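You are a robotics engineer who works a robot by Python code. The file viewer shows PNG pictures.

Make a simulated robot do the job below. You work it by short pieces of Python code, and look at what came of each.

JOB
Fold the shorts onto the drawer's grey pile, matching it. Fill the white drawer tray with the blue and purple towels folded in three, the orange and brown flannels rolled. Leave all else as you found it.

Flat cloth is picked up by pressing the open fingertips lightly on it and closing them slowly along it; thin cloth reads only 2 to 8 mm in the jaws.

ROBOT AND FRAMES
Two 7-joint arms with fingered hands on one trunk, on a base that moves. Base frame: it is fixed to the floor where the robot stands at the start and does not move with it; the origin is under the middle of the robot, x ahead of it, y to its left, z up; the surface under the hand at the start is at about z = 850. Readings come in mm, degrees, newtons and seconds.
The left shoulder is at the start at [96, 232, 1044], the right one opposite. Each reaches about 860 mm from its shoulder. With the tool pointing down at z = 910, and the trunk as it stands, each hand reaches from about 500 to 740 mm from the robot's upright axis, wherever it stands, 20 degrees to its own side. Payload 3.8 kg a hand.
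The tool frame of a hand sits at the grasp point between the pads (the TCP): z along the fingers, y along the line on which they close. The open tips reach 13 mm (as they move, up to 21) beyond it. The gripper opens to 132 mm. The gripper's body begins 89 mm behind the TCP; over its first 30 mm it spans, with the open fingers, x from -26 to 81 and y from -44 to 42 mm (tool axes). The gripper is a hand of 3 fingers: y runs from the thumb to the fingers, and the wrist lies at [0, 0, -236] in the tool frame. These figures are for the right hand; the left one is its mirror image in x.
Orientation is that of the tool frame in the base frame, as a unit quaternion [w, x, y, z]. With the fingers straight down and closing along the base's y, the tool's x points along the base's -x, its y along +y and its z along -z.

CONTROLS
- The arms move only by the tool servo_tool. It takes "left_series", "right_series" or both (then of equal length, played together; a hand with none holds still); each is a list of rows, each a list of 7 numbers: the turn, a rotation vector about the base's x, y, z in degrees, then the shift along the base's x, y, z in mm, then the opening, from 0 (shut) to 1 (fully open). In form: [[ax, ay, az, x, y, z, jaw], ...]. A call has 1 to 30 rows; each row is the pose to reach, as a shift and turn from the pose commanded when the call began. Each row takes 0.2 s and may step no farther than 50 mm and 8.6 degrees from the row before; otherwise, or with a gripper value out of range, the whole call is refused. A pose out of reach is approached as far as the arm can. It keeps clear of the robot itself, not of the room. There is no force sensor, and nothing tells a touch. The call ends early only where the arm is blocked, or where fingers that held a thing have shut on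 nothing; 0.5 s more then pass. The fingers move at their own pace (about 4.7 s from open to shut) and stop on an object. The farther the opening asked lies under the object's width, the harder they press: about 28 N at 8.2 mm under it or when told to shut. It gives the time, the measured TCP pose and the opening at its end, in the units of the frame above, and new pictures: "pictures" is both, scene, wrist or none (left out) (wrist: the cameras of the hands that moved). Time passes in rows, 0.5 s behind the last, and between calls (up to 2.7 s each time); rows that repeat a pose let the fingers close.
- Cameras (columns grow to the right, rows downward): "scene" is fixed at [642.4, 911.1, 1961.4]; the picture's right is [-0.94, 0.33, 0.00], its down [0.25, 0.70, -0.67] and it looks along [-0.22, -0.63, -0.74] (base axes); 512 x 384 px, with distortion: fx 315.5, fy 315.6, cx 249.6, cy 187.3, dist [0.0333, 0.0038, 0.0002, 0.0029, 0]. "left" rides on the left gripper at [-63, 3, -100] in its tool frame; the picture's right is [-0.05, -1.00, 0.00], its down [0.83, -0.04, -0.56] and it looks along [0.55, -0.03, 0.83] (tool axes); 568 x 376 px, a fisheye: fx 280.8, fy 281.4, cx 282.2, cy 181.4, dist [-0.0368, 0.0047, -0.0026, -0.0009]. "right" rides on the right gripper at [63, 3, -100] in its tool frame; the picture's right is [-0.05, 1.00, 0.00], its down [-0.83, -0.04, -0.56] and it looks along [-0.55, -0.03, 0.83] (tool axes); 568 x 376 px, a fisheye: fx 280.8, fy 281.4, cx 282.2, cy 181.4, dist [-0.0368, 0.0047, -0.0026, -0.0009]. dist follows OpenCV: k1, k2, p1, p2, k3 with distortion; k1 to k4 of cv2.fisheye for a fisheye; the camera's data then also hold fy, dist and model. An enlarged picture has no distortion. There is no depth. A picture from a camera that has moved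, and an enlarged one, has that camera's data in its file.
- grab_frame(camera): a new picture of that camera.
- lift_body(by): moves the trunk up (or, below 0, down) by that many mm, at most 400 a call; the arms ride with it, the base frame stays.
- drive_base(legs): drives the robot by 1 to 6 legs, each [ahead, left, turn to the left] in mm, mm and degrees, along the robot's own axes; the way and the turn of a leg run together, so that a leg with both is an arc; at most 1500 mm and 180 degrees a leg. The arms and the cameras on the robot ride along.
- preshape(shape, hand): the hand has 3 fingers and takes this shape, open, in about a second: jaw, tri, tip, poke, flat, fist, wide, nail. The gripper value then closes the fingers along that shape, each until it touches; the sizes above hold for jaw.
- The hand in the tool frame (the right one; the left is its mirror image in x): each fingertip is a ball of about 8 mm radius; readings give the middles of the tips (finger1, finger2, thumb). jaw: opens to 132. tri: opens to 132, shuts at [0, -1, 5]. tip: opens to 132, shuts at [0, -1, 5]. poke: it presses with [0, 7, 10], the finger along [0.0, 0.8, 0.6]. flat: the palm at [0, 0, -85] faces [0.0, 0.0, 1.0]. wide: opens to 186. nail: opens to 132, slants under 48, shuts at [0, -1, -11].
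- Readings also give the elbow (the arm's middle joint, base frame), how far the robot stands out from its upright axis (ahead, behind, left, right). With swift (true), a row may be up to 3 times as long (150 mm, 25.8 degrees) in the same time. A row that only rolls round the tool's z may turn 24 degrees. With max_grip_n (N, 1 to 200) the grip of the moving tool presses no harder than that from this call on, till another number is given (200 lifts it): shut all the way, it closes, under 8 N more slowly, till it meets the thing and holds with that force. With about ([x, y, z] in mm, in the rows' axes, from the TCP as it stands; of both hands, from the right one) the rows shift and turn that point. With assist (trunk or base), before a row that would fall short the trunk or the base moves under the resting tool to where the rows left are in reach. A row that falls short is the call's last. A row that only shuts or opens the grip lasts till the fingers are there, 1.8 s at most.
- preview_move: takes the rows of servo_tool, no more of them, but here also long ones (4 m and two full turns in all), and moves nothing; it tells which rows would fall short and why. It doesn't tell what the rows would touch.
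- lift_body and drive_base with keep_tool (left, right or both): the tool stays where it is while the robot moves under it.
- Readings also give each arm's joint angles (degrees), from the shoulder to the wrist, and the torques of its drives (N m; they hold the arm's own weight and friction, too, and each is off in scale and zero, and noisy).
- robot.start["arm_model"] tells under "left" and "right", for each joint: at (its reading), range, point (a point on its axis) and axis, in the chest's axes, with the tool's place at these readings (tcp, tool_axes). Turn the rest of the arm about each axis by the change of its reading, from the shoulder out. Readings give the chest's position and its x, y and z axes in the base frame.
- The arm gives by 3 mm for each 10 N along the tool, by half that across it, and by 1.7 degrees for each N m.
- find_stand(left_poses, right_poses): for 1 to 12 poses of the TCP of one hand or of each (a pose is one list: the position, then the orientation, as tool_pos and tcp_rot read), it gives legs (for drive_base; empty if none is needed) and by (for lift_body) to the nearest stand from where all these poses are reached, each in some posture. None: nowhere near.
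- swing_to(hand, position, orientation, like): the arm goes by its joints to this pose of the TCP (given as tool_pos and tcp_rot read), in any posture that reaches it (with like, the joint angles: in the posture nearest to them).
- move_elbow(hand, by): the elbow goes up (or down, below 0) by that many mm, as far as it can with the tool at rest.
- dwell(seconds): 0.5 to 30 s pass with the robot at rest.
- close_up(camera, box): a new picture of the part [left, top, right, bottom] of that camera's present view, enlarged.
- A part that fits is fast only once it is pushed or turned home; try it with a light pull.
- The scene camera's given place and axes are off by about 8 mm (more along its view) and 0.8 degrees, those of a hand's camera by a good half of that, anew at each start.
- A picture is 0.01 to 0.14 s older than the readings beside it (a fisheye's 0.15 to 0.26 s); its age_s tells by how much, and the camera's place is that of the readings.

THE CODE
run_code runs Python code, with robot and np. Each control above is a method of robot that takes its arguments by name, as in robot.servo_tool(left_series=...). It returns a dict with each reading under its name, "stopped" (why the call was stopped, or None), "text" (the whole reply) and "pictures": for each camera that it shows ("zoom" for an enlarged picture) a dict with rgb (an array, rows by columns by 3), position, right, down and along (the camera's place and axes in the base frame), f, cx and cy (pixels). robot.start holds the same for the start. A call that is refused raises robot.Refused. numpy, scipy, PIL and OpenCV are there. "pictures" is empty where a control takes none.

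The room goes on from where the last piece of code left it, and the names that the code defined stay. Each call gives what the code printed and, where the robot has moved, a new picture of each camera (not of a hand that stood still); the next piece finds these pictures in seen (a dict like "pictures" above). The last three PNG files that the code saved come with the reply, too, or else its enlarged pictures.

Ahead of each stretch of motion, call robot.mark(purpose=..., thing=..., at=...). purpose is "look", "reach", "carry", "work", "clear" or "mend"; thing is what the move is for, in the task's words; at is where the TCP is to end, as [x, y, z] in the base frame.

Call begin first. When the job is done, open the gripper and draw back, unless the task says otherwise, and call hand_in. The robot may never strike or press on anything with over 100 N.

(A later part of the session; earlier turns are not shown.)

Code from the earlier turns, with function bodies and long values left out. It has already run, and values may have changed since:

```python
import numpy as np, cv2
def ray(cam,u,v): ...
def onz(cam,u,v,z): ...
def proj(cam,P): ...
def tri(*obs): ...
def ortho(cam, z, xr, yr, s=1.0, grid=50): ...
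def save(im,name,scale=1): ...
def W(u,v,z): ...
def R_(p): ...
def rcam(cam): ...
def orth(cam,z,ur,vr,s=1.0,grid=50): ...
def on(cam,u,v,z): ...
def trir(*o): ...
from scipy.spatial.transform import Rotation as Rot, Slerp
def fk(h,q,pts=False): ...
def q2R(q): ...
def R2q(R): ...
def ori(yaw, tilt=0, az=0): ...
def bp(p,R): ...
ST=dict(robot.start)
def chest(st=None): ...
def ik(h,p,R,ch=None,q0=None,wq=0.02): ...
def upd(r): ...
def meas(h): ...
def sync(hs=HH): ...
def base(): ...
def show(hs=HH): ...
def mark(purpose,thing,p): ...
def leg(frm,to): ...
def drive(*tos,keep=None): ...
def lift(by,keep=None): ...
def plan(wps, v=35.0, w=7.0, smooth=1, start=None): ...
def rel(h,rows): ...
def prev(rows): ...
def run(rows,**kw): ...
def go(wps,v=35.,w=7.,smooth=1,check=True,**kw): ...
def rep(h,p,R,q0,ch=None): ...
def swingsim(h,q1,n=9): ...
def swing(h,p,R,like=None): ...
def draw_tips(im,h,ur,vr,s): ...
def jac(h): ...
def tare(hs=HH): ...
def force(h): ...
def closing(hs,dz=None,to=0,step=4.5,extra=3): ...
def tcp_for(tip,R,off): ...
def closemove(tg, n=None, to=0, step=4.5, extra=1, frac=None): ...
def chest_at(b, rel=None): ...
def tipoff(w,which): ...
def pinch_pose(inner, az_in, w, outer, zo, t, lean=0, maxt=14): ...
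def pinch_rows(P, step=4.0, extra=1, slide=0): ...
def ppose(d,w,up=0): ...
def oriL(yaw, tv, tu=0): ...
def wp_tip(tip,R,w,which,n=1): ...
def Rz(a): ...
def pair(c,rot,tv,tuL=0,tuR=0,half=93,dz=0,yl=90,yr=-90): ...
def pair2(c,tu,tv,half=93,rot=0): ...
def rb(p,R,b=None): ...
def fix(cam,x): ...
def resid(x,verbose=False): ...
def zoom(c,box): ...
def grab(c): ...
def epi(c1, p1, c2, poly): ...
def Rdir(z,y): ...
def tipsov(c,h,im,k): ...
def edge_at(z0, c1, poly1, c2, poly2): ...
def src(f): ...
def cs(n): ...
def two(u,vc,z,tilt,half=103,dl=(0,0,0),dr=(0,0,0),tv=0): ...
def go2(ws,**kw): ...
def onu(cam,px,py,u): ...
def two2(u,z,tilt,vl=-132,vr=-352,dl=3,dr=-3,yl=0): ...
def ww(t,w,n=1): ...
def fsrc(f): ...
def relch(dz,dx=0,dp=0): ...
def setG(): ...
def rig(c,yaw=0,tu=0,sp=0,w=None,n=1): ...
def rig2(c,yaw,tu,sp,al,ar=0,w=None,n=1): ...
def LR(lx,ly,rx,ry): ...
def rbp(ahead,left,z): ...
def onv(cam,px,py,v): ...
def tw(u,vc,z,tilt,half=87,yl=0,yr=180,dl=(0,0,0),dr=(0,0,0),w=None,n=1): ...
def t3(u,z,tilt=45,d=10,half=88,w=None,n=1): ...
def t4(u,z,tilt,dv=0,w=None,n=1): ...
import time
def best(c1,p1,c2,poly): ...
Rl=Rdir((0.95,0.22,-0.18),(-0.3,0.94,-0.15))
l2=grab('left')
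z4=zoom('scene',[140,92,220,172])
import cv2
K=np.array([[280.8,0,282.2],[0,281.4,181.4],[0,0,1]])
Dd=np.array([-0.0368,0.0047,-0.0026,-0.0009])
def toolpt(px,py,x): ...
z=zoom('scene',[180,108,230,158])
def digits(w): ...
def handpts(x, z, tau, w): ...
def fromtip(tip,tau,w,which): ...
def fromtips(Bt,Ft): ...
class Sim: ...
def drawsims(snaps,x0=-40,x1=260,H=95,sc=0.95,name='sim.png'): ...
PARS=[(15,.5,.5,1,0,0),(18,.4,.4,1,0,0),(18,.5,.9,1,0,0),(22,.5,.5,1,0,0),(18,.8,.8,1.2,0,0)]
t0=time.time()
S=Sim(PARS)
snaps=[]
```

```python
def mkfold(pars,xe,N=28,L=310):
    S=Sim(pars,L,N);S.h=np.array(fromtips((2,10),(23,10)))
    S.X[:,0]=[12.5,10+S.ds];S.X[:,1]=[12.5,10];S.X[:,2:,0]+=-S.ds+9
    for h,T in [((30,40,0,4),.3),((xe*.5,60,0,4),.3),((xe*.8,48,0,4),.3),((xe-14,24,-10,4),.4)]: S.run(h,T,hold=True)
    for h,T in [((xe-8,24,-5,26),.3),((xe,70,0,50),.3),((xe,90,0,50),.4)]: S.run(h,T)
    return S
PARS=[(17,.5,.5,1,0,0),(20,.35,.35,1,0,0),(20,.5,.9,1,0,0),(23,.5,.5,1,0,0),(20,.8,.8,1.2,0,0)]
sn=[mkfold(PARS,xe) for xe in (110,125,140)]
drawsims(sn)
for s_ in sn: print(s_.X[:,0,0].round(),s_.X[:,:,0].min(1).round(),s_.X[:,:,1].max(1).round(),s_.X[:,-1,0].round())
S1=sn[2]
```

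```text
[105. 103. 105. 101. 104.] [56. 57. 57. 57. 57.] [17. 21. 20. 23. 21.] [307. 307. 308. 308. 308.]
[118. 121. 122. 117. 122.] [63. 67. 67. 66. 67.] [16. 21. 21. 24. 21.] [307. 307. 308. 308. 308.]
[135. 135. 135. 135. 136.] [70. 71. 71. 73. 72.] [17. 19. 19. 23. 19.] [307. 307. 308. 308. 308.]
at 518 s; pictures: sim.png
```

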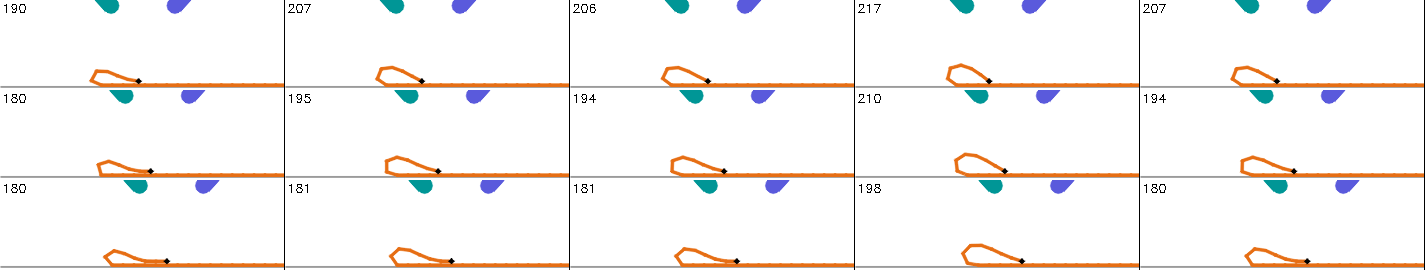

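```python
def surf(w,which='B'):
    # outer profile of the back digit in hand 2D coords (a along ey, b along ez): list of (s, point, normal angle in hand frame)
    J=digits(w)*[-1,1];rad=[10,9.5,8.5,8];out=[]
    # normal angle nu: direction in hand frame measured from +ey (pad side) toward +ez (tip) toward -ey (back)
    def nu_link(i):
        e=J[i+1]-J[i];return np.degrees(np.arctan2(e[1],e[0]))+90
    n2,n1,n0=nu_link(2),nu_link(1),nu_link(0);N_=lambda a:np.array([np.cos(np.radians(a)),np.sin(np.radians(a))])
    for a in np.arange(-40,n2,5): out.append((J[3]+8*N_(a),a))
    for f in np.linspace(0,1,8): out.append((J[3]+(J[2]-J[3])*f+8*N_(n2),n2+f*1e-3))
    for a in np.linspace(n2,n1,4)[1:]: out.append((J[2]+8.5*N_(a),a))
    for f in np.linspace(0,1,12)[1:]: out.append((J[2]+(J[1]-J[2])*f+9*N_(n1),n1+f*1e-3))
    for a in np.linspace(n1,n0,8)[1:]: out.append((J[1]+9.5*N_(a),a))
    P_=np.array([o[0] for o in out]);nu=np.array([o[1] for o in out]);s=np.r_[0,np.cumsum(np.linalg.norm(np.diff(P_,axis=0),axis=1))]
    return s,P_,nu
def stroke(c0,R0,R1,w,keys,sq=6):
    # keys: list of (s, tau); contact direction follows. returns hand poses
    s_,P_,nu=surf(w);out=[];th0=None
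    for k,(s,tau) in enumerate(keys):
        p=np.array([np.interp(s,s_,P_[:,0]),np.interp(s,s_,P_[:,1])]);a=np.interp(s,s_,nu)
        t=np.radians(tau);ez=np.array([np.sin(t),-np.cos(t)]);ey=np.array([np.cos(t),np.sin(t)])
        al=np.radians(a-tau-90);R=R0+(R1-R0)*k/(len(keys)-1)
        if th0 is None: x=c0;th0=1
        else: x+=(al-alp)*R+(s-sp)
        alp,sp=al,s;q=sq*max(0,np.cos(al))
        cp=np.array([x+R*np.sin(al),R+R*np.cos(al)-q]);o=cp-p[0]*ey-p[1]*ez
        out.append([o[0],o[1],tau,w,np.degrees(al),x])
    return np.array(out)
for w in (10,30,50):
    s_,P_,nu=surf(w);print(w,[(round(a),round(b)) for a,b in zip(s_[::4],nu[::4])])
S=mkfold(PARS,125);snaps=[]
e=120
seq=[(fromtips((49,30),(e+9,33)),.3),(fromtips((49,9),(e+9,12)),.3),(fromtips((66,10),(e+8,12)),.3),(fromtips((82,13),(e+7,12)),.3),(fromtips((91,22),(e+7,12)),.3),(fromtips((104,32),(e+12,14)),.3),(fromtips((120,37),(e+30,22)),.3)]
for h,T in seq: S.run(h,T);snaps.append(S.copy());print(np.round(h))
drawsims(snaps)
```

```text
10 [(0, -40), (3, -20), (6, 0), (8, 20), (11, 40), (14, 60), (17, 80), (20, 100), (22, 120), (27, 132), (39, 132), (47, 144), (57, 150), (70, 150), (82, 150), (87, 179)]
30 [(0, -40), (3, -20), (6, 0), (8, 20), (11, 40), (14, 60), (17, 80), (20, 100), (22, 120), (24, 135), (36, 135), (47, 142), (55, 156), (68, 156), (80, 156), (87, 178), (92, 208)]
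50 [(0, -40), (3, -20), (6, 0), (8, 20), (11, 40), (14, 60), (17, 80), (20, 100), (22, 120), (25, 138), (37, 138), (47, 147), (56, 165), (69, 165), (81, 165), (88, 186), (92, 213)]
[89. 36.  2. 63.]
[89. 15.  2. 63.]
[97. 15.  2. 45.]
[105.  17.  -1.  28.]
[110.  21. -16.  20.]
[120.  27. -33.  16.]
[137.  34. -27.  17.]
at 518 s; pictures: sim.png
```

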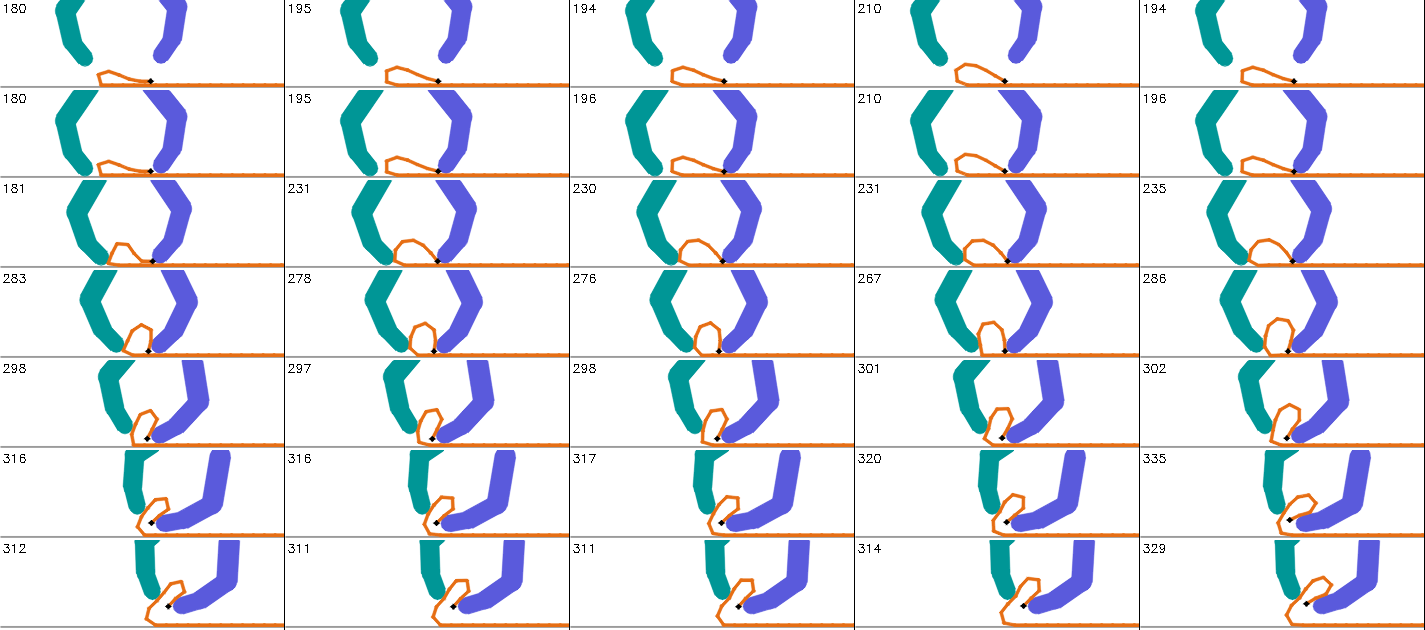

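```python
def play(S,seq,every=1,**kw):
    snaps=[]
    for i,(h,T) in enumerate(seq):
        S.run(h,T)
        if i%every==every-1 or i==len(seq)-1: snaps.append(S.copy())
    drawsims(snaps,**kw);return S
S0_=mkfold(PARS,125)
for h,T in seq[:3]: S0_.run(h,T)
seq2=[(fromtips((82,14),(128,12)),.3),(fromtips((91,25),(134,12)),.3),(fromtips((104,34),(147,14)),.3),(fromtips((120,35),(165,22)),.3),(fromtip((135,34),5,30,'B'),.3),(fromtip((150,33),30,30,'B'),.3),(fromtip((170,32),45,30,'B'),.3),(fromtip((195,30),55,30,'B'),.3),(fromtip((220,30),64,30,'B'),.3),(fromtip((245,31),66,30,'B'),.3),(fromtip((270,32),68,30,'B'),.3)]
S=play(S0_.copy(),seq2,x0=20,x1=320,H=80)
```

```text
at 518 s; pictures: sim.png
```

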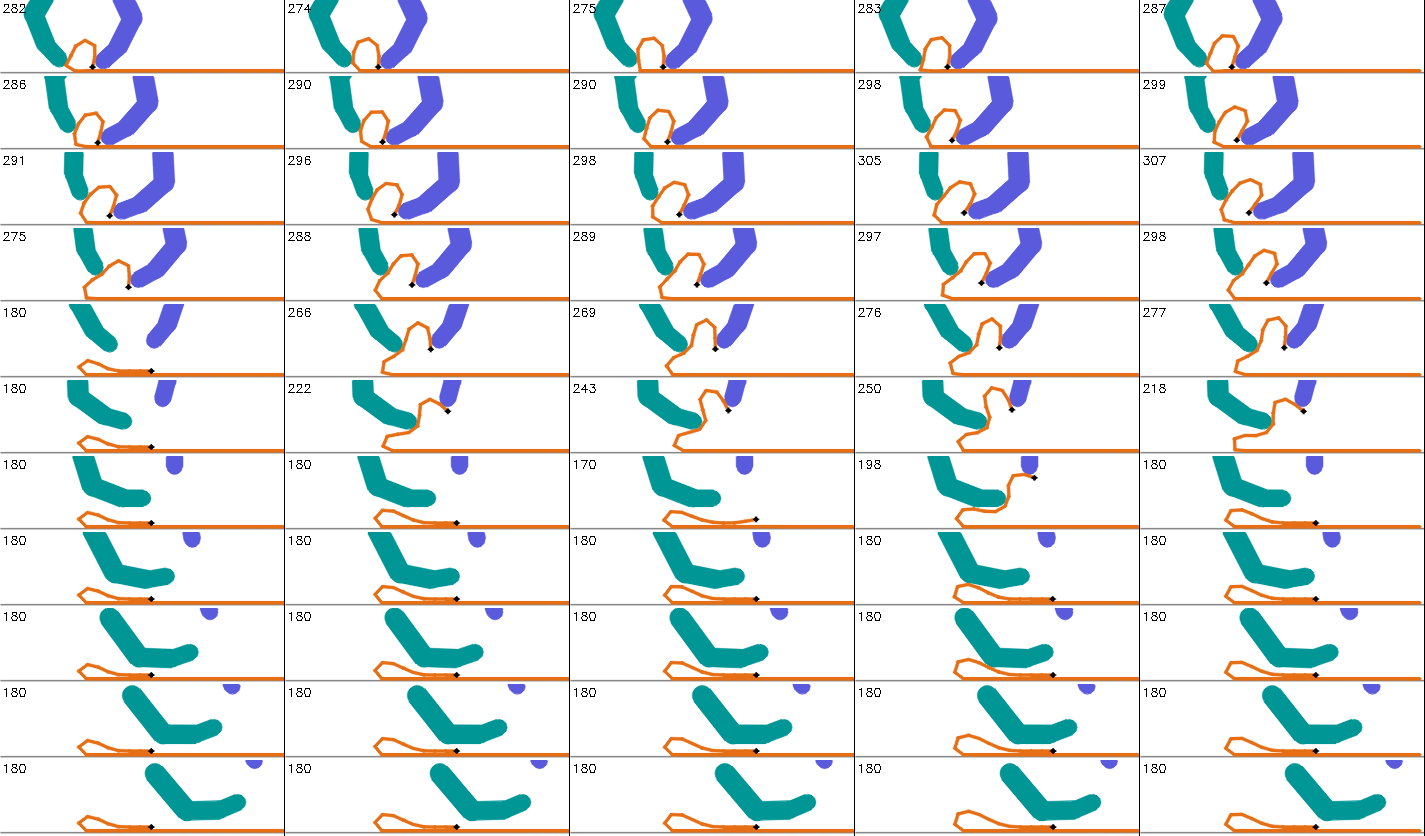

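```python
Sa=mkfold(PARS,118);print(Sa.X[:,0,0].round(),Sa.X[:,:,0].min(1).round())
# edge ~113, loop back ~61
def flip2(xb=61):
    return [(fromtips((xb-14,35),(xb+38,40)),.2),(fromtips((xb-14,9),(xb+38,16)),.3),(fromtips((xb+2,12),(xb+36,16)),.3),(fromtips((xb+10,16),(xb+34,17)),.3),
      ((xb+28,40,0,7),.3),((xb+48,44,-5,7),.3),((xb+68,36,-12,7),.3),((xb+80,29,-18,7),.3),(fromtips((xb+70,25),(xb+110,16)),.3),(fromtips((xb+72,27),(xb+130,25)),.3),(fromtips((xb+72,70),(xb+130,70)),.6)]
S=play(Sa.copy(),flip2(),x0=20,x1=320,H=80)
Sb=S.copy()
```

```text
[112. 111. 114. 102. 114.] [59. 59. 61. 57. 61.]
at 518 s; pictures: sim.png
```

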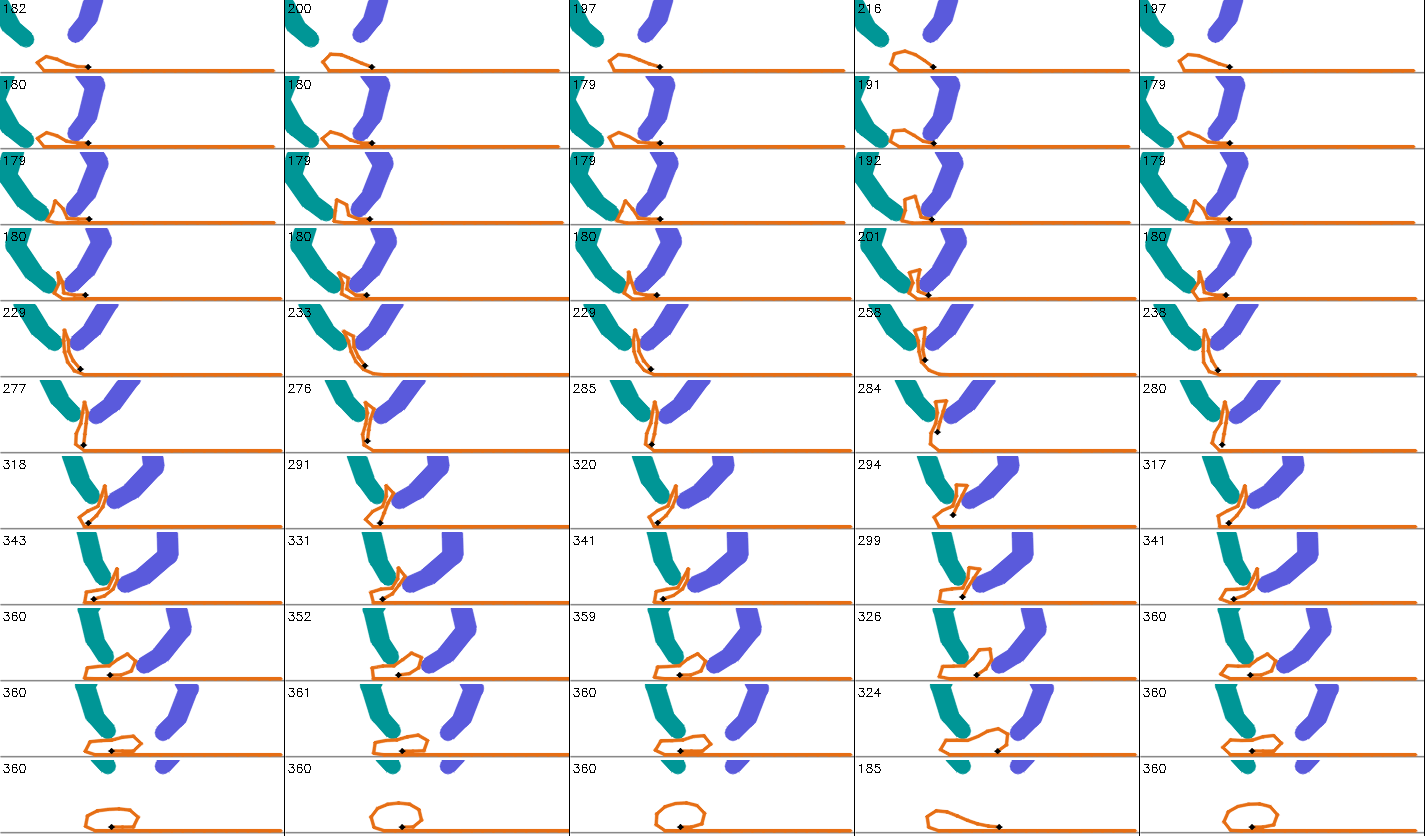

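```python
PARS=[(16,.5,.5,1,0,0),(20,.35,.35,1,0,0),(20,.5,.9,1,0,0),(23,.5,.5,1,0,0),(20,.8,.8,1.2,0,0)]
Sa=mkfold(PARS,128);print(Sa.X[:,0,0].round(),Sa.X[:,:,0].min(1).round())
def flip2(xb=65,a=34,c=66):
    return [(fromtips((xb-14,35),(xb+a+4,40)),.2),(fromtips((xb-14,9),(xb+a+4,16)),.3),(fromtips((xb+2,12),(xb+a+2,16)),.3),(fromtips((xb+a-24,16),(xb+a,17)),.3),
      ((xb+28,40,0,7),.3),((xb+44,45,-5,7),.3),((xb+c-8,38,-12,7),.3),((xb+c,29,-18,7),.3),(fromtips((xb+c-10,25),(xb+c+30,16)),.3),(fromtips((xb+c-8,27),(xb+c+50,25)),.3),(fromtips((xb+c-8,70),(xb+c+50,70)),.6)]
S=play(Sa.copy(),flip2(),x0=20,x1=320,H=80);Sb=S.copy()
print(Sb.X[:,0,0].round(),Sb.X[:,:,0].min(1).round(),Sb.X[:,:,1].max(1).round(),Sb.X[:,-1,0].round())
```

```text
[121. 124. 125. 120. 125.] [65. 67. 67. 68. 68.]
[118. 124. 120. 136. 116.] [102. 111. 107. 106. 101.] [25. 30. 31. 36. 31.] [318. 319. 315. 315. 308.]
at 518 s; pictures: sim.png
```

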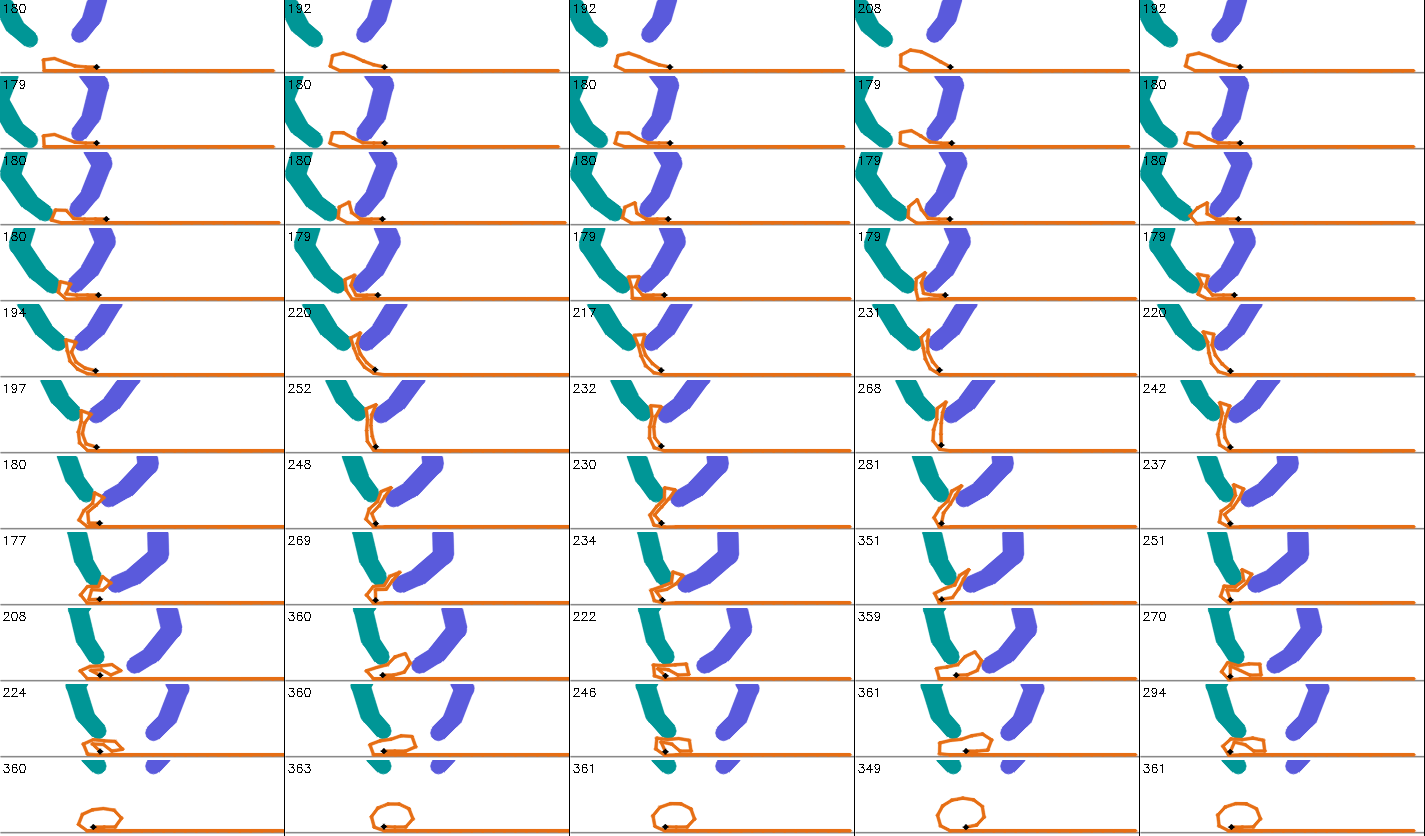

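```python
def dors(x,zlow,tau,w):
    # hand pose whose back digit's lowest surface point is at height zlow, tip at x
    h=fromtip((x,0),tau,w,'B');a,_=handpts(*h);h[1]+=zlow-(a[:,1]-np.array([10,9.5,8.5,8])).min();return h
sq=[(dors(122,45,45,50),.3),(dors(122,23,50,50),.3),(dors(150,24,60,50),.4),(dors(180,25,68,50),.4),(dors(210,26,72,50),.4),(dors(240,27,74,50),.4),(dors(265,28,76,50),.4),(dors(275,70,76,50),.3),(dors(275,70,76,50),.8)]
S=play(Sb.copy(),sq,x0=60,x1=360,H=80);Sc=S.copy()
```

```text
at 518 s; pictures: sim.png
```

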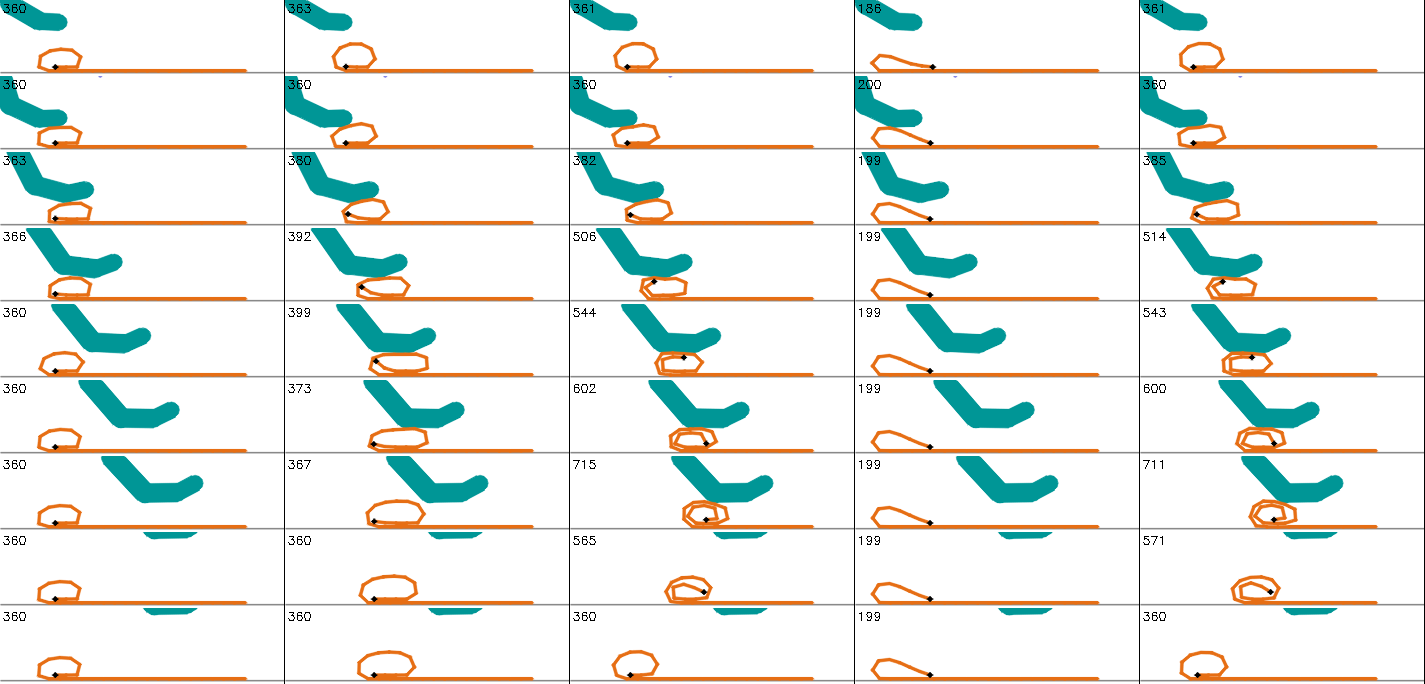

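```python
Rx=lambda a:Rot.from_euler('x',a,degrees=True).as_matrix()
def pair(u,z,tau,vc,half,w=None,n=1,spl=8,dl=(0,0,0),dr=(0,0,0)):
    return (np.array([u,vc+half,z],float)+dl,Rx(-spl)@ori(0,tau,0),w,n),(np.array([u,vc-half,z],float)+dr,Rx(spl)@ori(0,tau,0),w,n)
ws=[(((585,60,1215),ori(70,66,4),None),((540,-70,1320),ori(-62,44,0),None)),
    (((545,55,1262),Rx(-4)@ori(32,53,0),None),((520,-120,1302),Rx(4)@ori(-28,44,0),None)),
    pair(500,1285,45,-45,92)]
print(ws[-1][0][1][:,2],ws[-1][1][1][:,2])
rows=plan({'left':[w[0] for w in ws],'right':[w[1] for w in ws]},22,7)
print([round(np.linalg.norm(a_[0]-b_[0])) for a_,b_ in zip(rows['left'],rows['right'])])
prev(rows)
```

```text
[ 0.70710678 -0.09841024 -0.70022527] [ 0.70710678  0.09841024 -0.70022527]
[172, 169, 167, 168, 170, 172, 172, 172, 172, 174, 177, 180, 181, 181, 181, 182, 184]
17 rows: every row is in reach
at 520 s; pictures: scene
```

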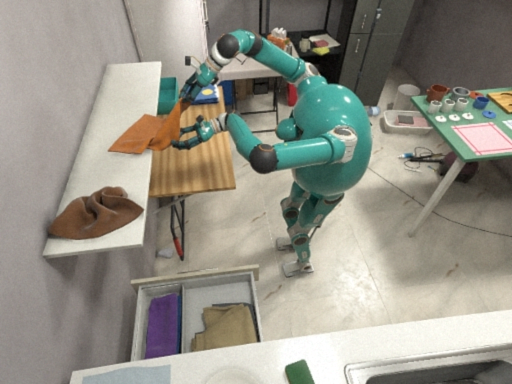

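```python
Ry=lambda a:Rot.from_euler('y',a,degrees=True).as_matrix()
def pair(u,z,tau,vc,half,w=None,n=1,spl=8,dl=(0,0,0),dr=(0,0,0)):
    return (np.array([u,vc+half,z],float)+dl,ori(0,tau,0)@Ry(-spl),w,n),(np.array([u,vc-half,z],float)+dr,ori(0,tau,0)@Ry(spl),w,n)
ws[-1]=pair(500,1285,45,-45,92)
mark('carry','orange flannel',(500,-137,1285))
tare()
r=go2(ws,v=22,w=7)
upd(robot.dwell(seconds=1.0))
show()
z=zoom('scene',[140,70,250,190]); save(z['rgb'],'z.png',1.8)
r=grab('right'); l=grab('left')
save(np.hstack([r['rgb'],l['rgb']]),'r.png',1.4)
```

```text
18 rows: every row is in reach
left tcp [ 500.5   45.3 1284.7] cmd [ 500.   47. 1285.] z [ 0.7  -0.14 -0.7 ] y [ 0.71 -0.01  0.71] w 0.0 elbow [ 218.1  348.5 1397. ] 
   q [127.8, 63.9, -81.1, 106.2, -92.2, 74.2, -109.2] tq [15.09, 3.49, 4.25, -3.03, -0.66, -0.05, -0.09] 
   tips [[-12.7, 3.4, 5.1], [12.4, 5.6, 6.7], [-0.2, -3.8, 3.3]]
right tcp [ 499.  -135.8 1287. ] cmd [ 500. -137. 1285.] z [ 0.7   0.14 -0.7 ] y [ 0.71 -0.    0.71] w 0.8 elbow [ 238.8 -441.3 1370.1] 
   q [119.3, 62.5, -68.9, 106.3, -96.4, 81.6, -109.0] tq [15.29, 2.5, 4.03, -3.61, -0.89, 0.47, -0.04] 
   tips [[12.2, 7.4, 3.5], [-11.6, 6.2, 4.9], [0.2, -5.0, 1.5]]
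base [ -9.4 -44.5   0. ] chest [ -32.  -46. 1184.] trunk [-482.0, -1.0] out [540.0, 280.0, 460.0, 460.0] t 525.5
at 526 s; pictures: scene, right, left, z.png, r.png
```

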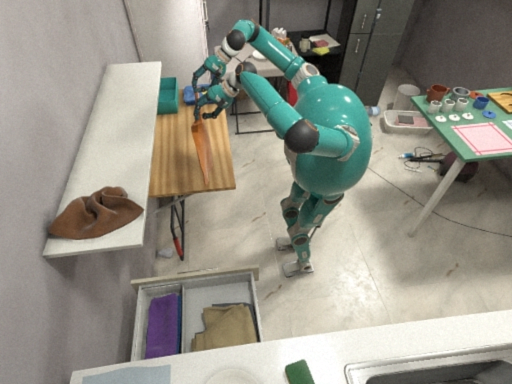

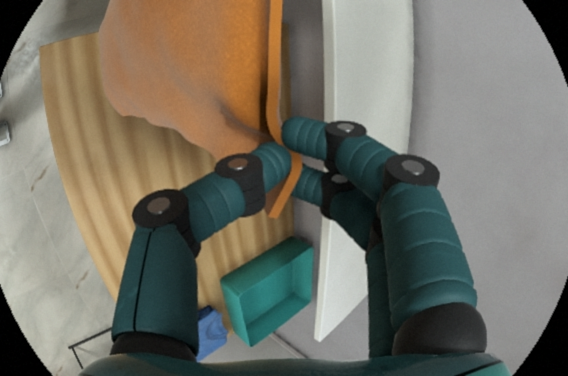

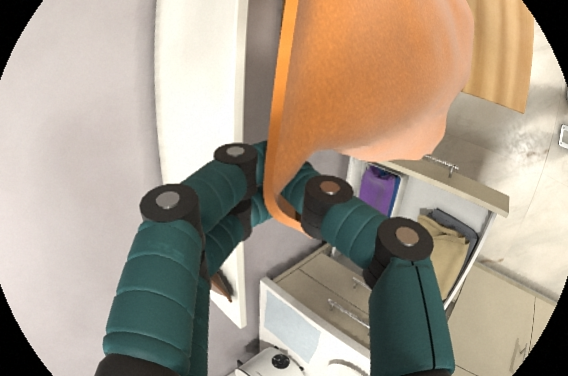

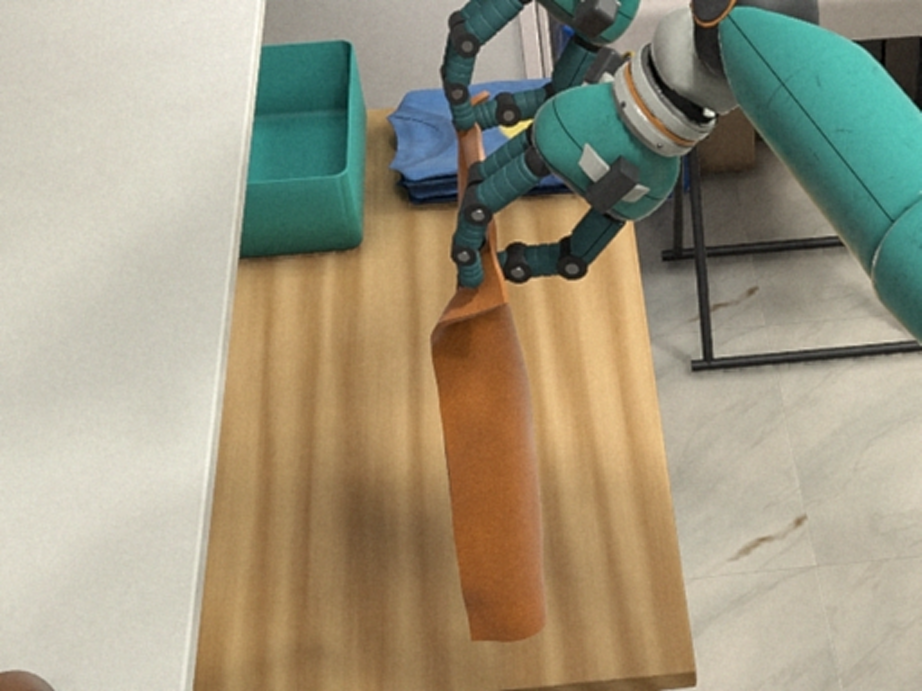

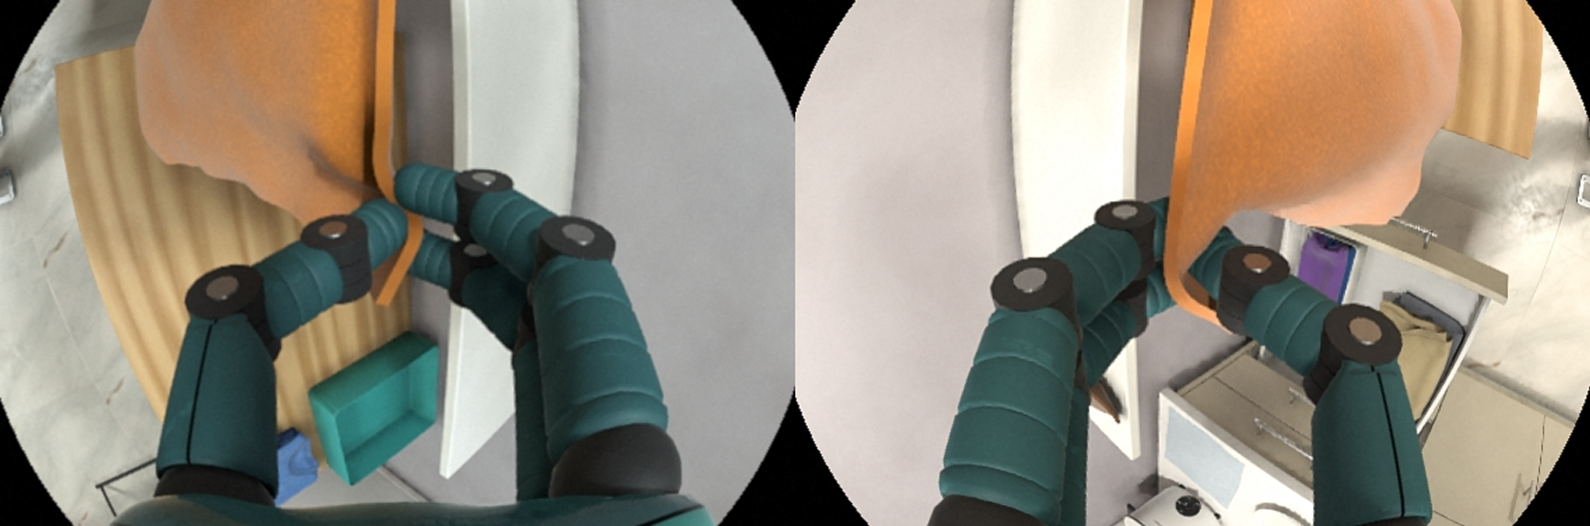

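```python
print(force('left'),force('right'))
z=zoom('scene',[170,100,240,200]); save(z['rgb'],'z.png',1.8)
r=grab('right'); l=grab('left')
a=zoom('left',[280,0,520,240]); b=zoom('right',[60,0,300,240]); save(np.hstack([b['rgb'],a['rgb']]),'r.png',1.4)
```

```text
[-11.6   4.1   4.4] [-5.5 -2.6  3.1]
at 529 s; pictures: z.png, r.png
```

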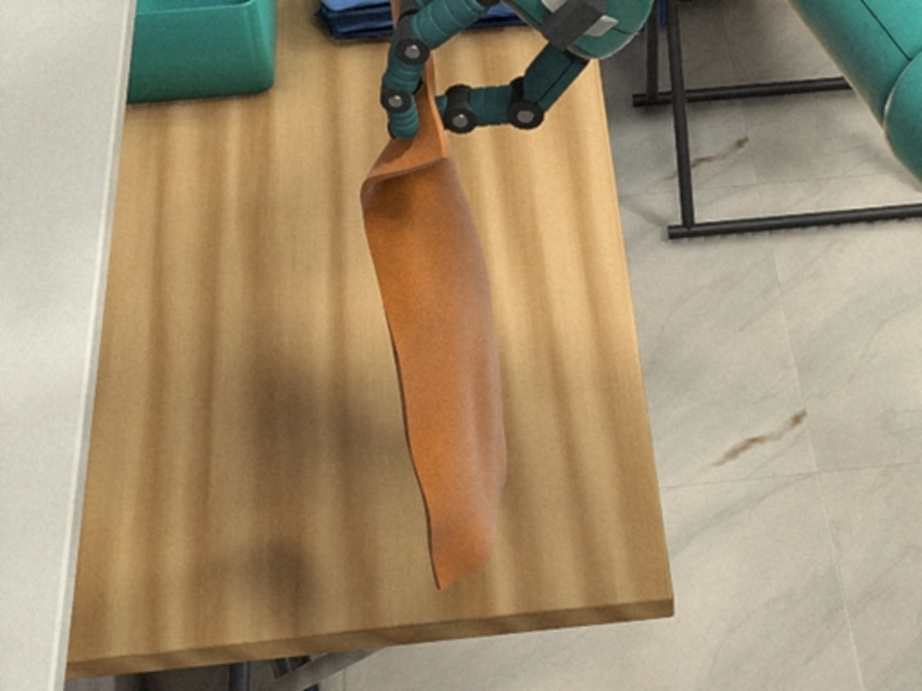

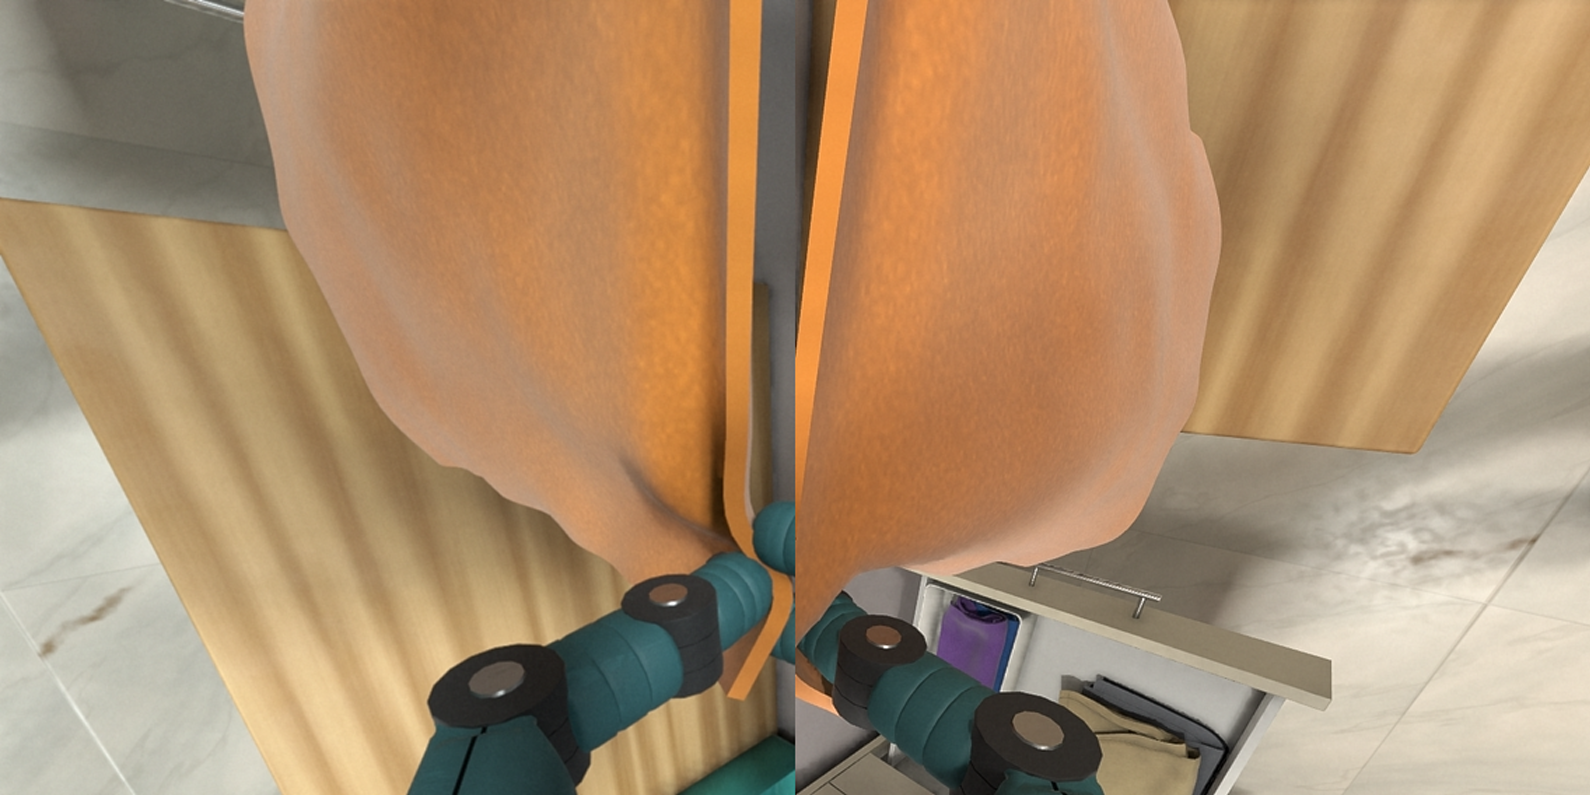

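```python
for v_ in (50,65,75): print(v_,onv(z,440/1.8,588/1.8,v_).round(),onv(z,445/1.8,158/1.8,v_).round(),onv(z,364/1.8,190/1.8,v_).round())
q0=np.array(ST['left_joint angles'])
print(fsrc(lift))
```

```text
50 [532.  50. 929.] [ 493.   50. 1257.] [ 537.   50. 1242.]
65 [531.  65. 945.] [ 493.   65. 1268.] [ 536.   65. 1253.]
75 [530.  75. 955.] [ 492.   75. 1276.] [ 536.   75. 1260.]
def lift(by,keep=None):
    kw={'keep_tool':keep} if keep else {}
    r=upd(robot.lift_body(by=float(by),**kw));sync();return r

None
at 529 s; pictures: none, as the robot has not moved
```

```python
mark('carry','orange flannel',(645,-380,1200))
drive((45,-290,0))
lift(-152,keep='both')
show()
r=go2([pair(600,1262,50,-290,90),pair(642,1208,55,-290,90)],v=15)
upd(robot.dwell(seconds=1.0))
show()
z=zoom('scene',[140,70,240,190]); save(z['rgb'],'z.png',1.8)
```

```text
left tcp [ 554.8 -200.1 1286.3] cmd [ 554.8 -200.1 1286.3] z [ 0.7  -0.14 -0.7 ] y [ 0.71 -0.01  0.71] w 0.0 elbow [ 332.7   64.9 1272.9] 
   q [164.0, 61.5, -68.5, 87.9, -85.3, 99.9, -119.0] tq [12.93, 2.39, 3.62, -2.47, -0.74, -0.32, -0.11] 
   tips [[-12.7, 3.4, 5.1], [12.4, 5.6, 6.7], [-0.2, -3.8, 3.3]]
right tcp [ 553.9 -380.3 1288. ] cmd [ 553.9 -380.3 1288. ] z [ 0.7   0.15 -0.7 ] y [ 0.7  -0.    0.71] w 0.5 elbow [ 355.6 -638.3 1257.1] 
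   q [157.8, 59.3, -57.8, 87.8, -90.6, 105.9, -118.3] tq [12.79, 1.4, 3.14, -2.77, -0.88, 0.17, 0.0] 
   tips [[12.2, 7.4, 3.5], [-11.6, 6.2, 4.9], [0.2, -5.0, 1.5]]
base [  40.  -290.     0.3] chest [  93. -291. 1030.] trunk [-331.0, 151.0] out [530.0, 280.0, 430.0, 420.0] t 534.9
9 rows: every row is in reach
left tcp [ 642.5 -200.2 1206.6] cmd [ 642. -200. 1208.] z [ 0.81 -0.14 -0.57] y [0.57 0.   0.82] w 0.0 elbow [ 368.6   90.9 1215.1] 
   q [148.3, 65.1, -68.3, 100.1, -103.2, 85.4, -114.8] tq [15.11, 3.34, 4.79, -2.48, -0.83, -0.27, -0.04] 
   tips [[-12.7, 3.4, 5.1], [12.4, 5.6, 6.7], [-0.2, -3.8, 3.3]]
right tcp [ 642.6 -380.1 1207.2] cmd [ 642. -380. 1208.] z [ 0.81  0.14 -0.57] y [0.57 0.   0.82] w 0.8 elbow [ 382.9 -668.4 1200.1] 
   q [143.9, 63.7, -61.5, 100.0, -106.0, 89.5, -115.9] tq [15.49, 1.81, 4.02, -3.13, -1.0, 0.15, -0.05] 
   tips [[12.2, 7.4, 3.5], [-11.6, 6.2, 4.9], [0.2, -5.0, 1.5]]
base [  40.  -290.     0.3] chest [  93. -291. 1031.] trunk [-331.0, 151.0] out [620.0, 280.0, 450.0, 450.0] t 538.1
at 538 s; pictures: scene, right, left, z.png
```

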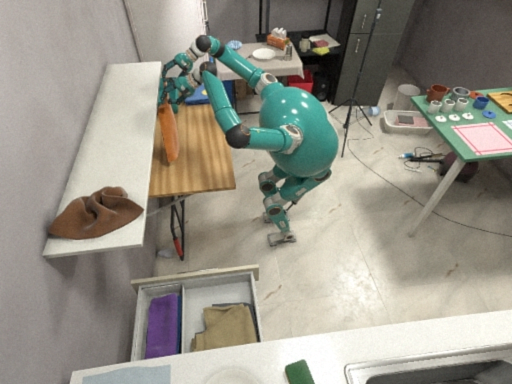

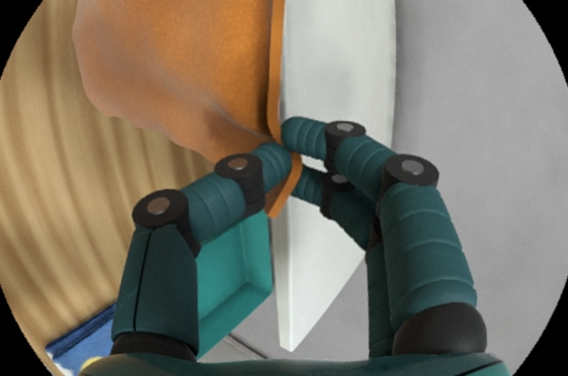

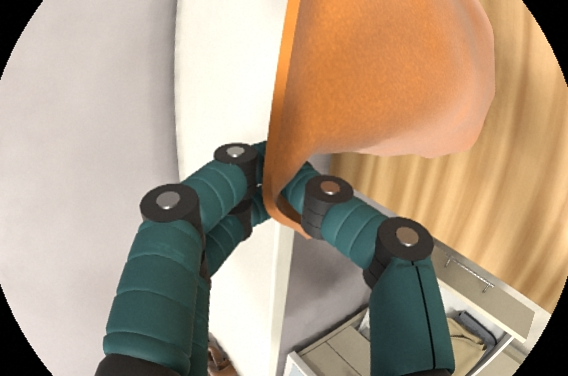

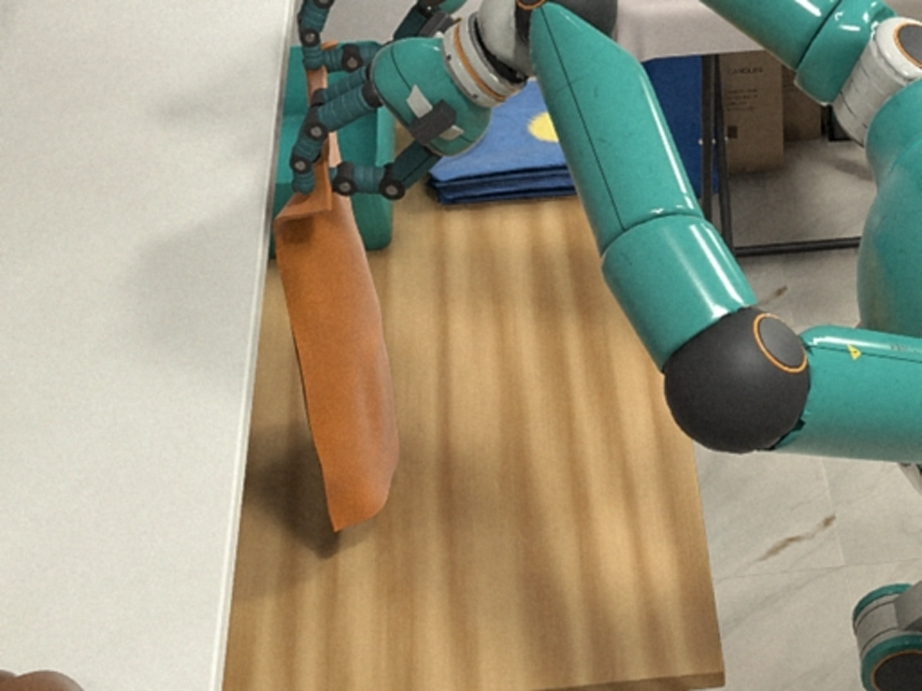

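```python
print([onv(z,335/1.8,530/1.8,v_).round() for v_ in (-185,-175)])
mark('work','orange flannel',(445,-380,985))
r=go2([pair(636,1190,54,-290,90),pair(606,1165,50,-290,90),pair(558,1113,44,-290,90),pair(500,1050,34,-290,90),pair(445,988,20,-290,90)],v=20)
show()
z=zoom('scene',[150,105,250,200]); save(z['rgb'],'z.png',1.8)
save(orth(z,854,(360,760),(-480,-100),2,50),'o.png',1)
```

```text
[array([ 694., -185.,  870.]), array([ 692., -175.,  879.])]
17 rows: every row is in reach
left tcp [ 446.  -199.7  986.4] cmd [ 445. -200.  988.] z [ 0.34 -0.14 -0.93] y [0.94 0.01 0.35] w 0.0 elbow [ 366.5  129.3 1172.9] 
   q [138.1, 71.7, -67.6, 133.5, -76.8, 86.9, -86.0] tq [12.85, 3.46, 3.61, -1.92, -0.2, 0.04, -0.04] 
   tips [[-11.9, 4.2, 6.4], [12.4, 5.6, 6.7], [-0.2, -3.8, 3.3]]
right tcp [ 446.2 -380.7  987. ] cmd [ 445. -380.  988.] z [ 0.34  0.14 -0.93] y [0.94 0.01 0.34] w 0.8 elbow [ 384.5 -705.9 1150.9] 
   q [131.3, 69.5, -59.1, 133.1, -77.9, 92.2, -85.2] tq [13.27, 2.15, 3.7, -2.52, -0.14, 0.94, -0.05] 
   tips [[12.2, 7.4, 3.5], [-11.6, 6.2, 4.9], [0.2, -5.0, 1.5]]
base [  40.  -290.     0.3] chest [  93. -291. 1031.] trunk [-331.0, 151.0] out [440.0, 280.0, 480.0, 480.0] t 542.1
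at 542 s; pictures: scene, right, left, z.png, o.png
```

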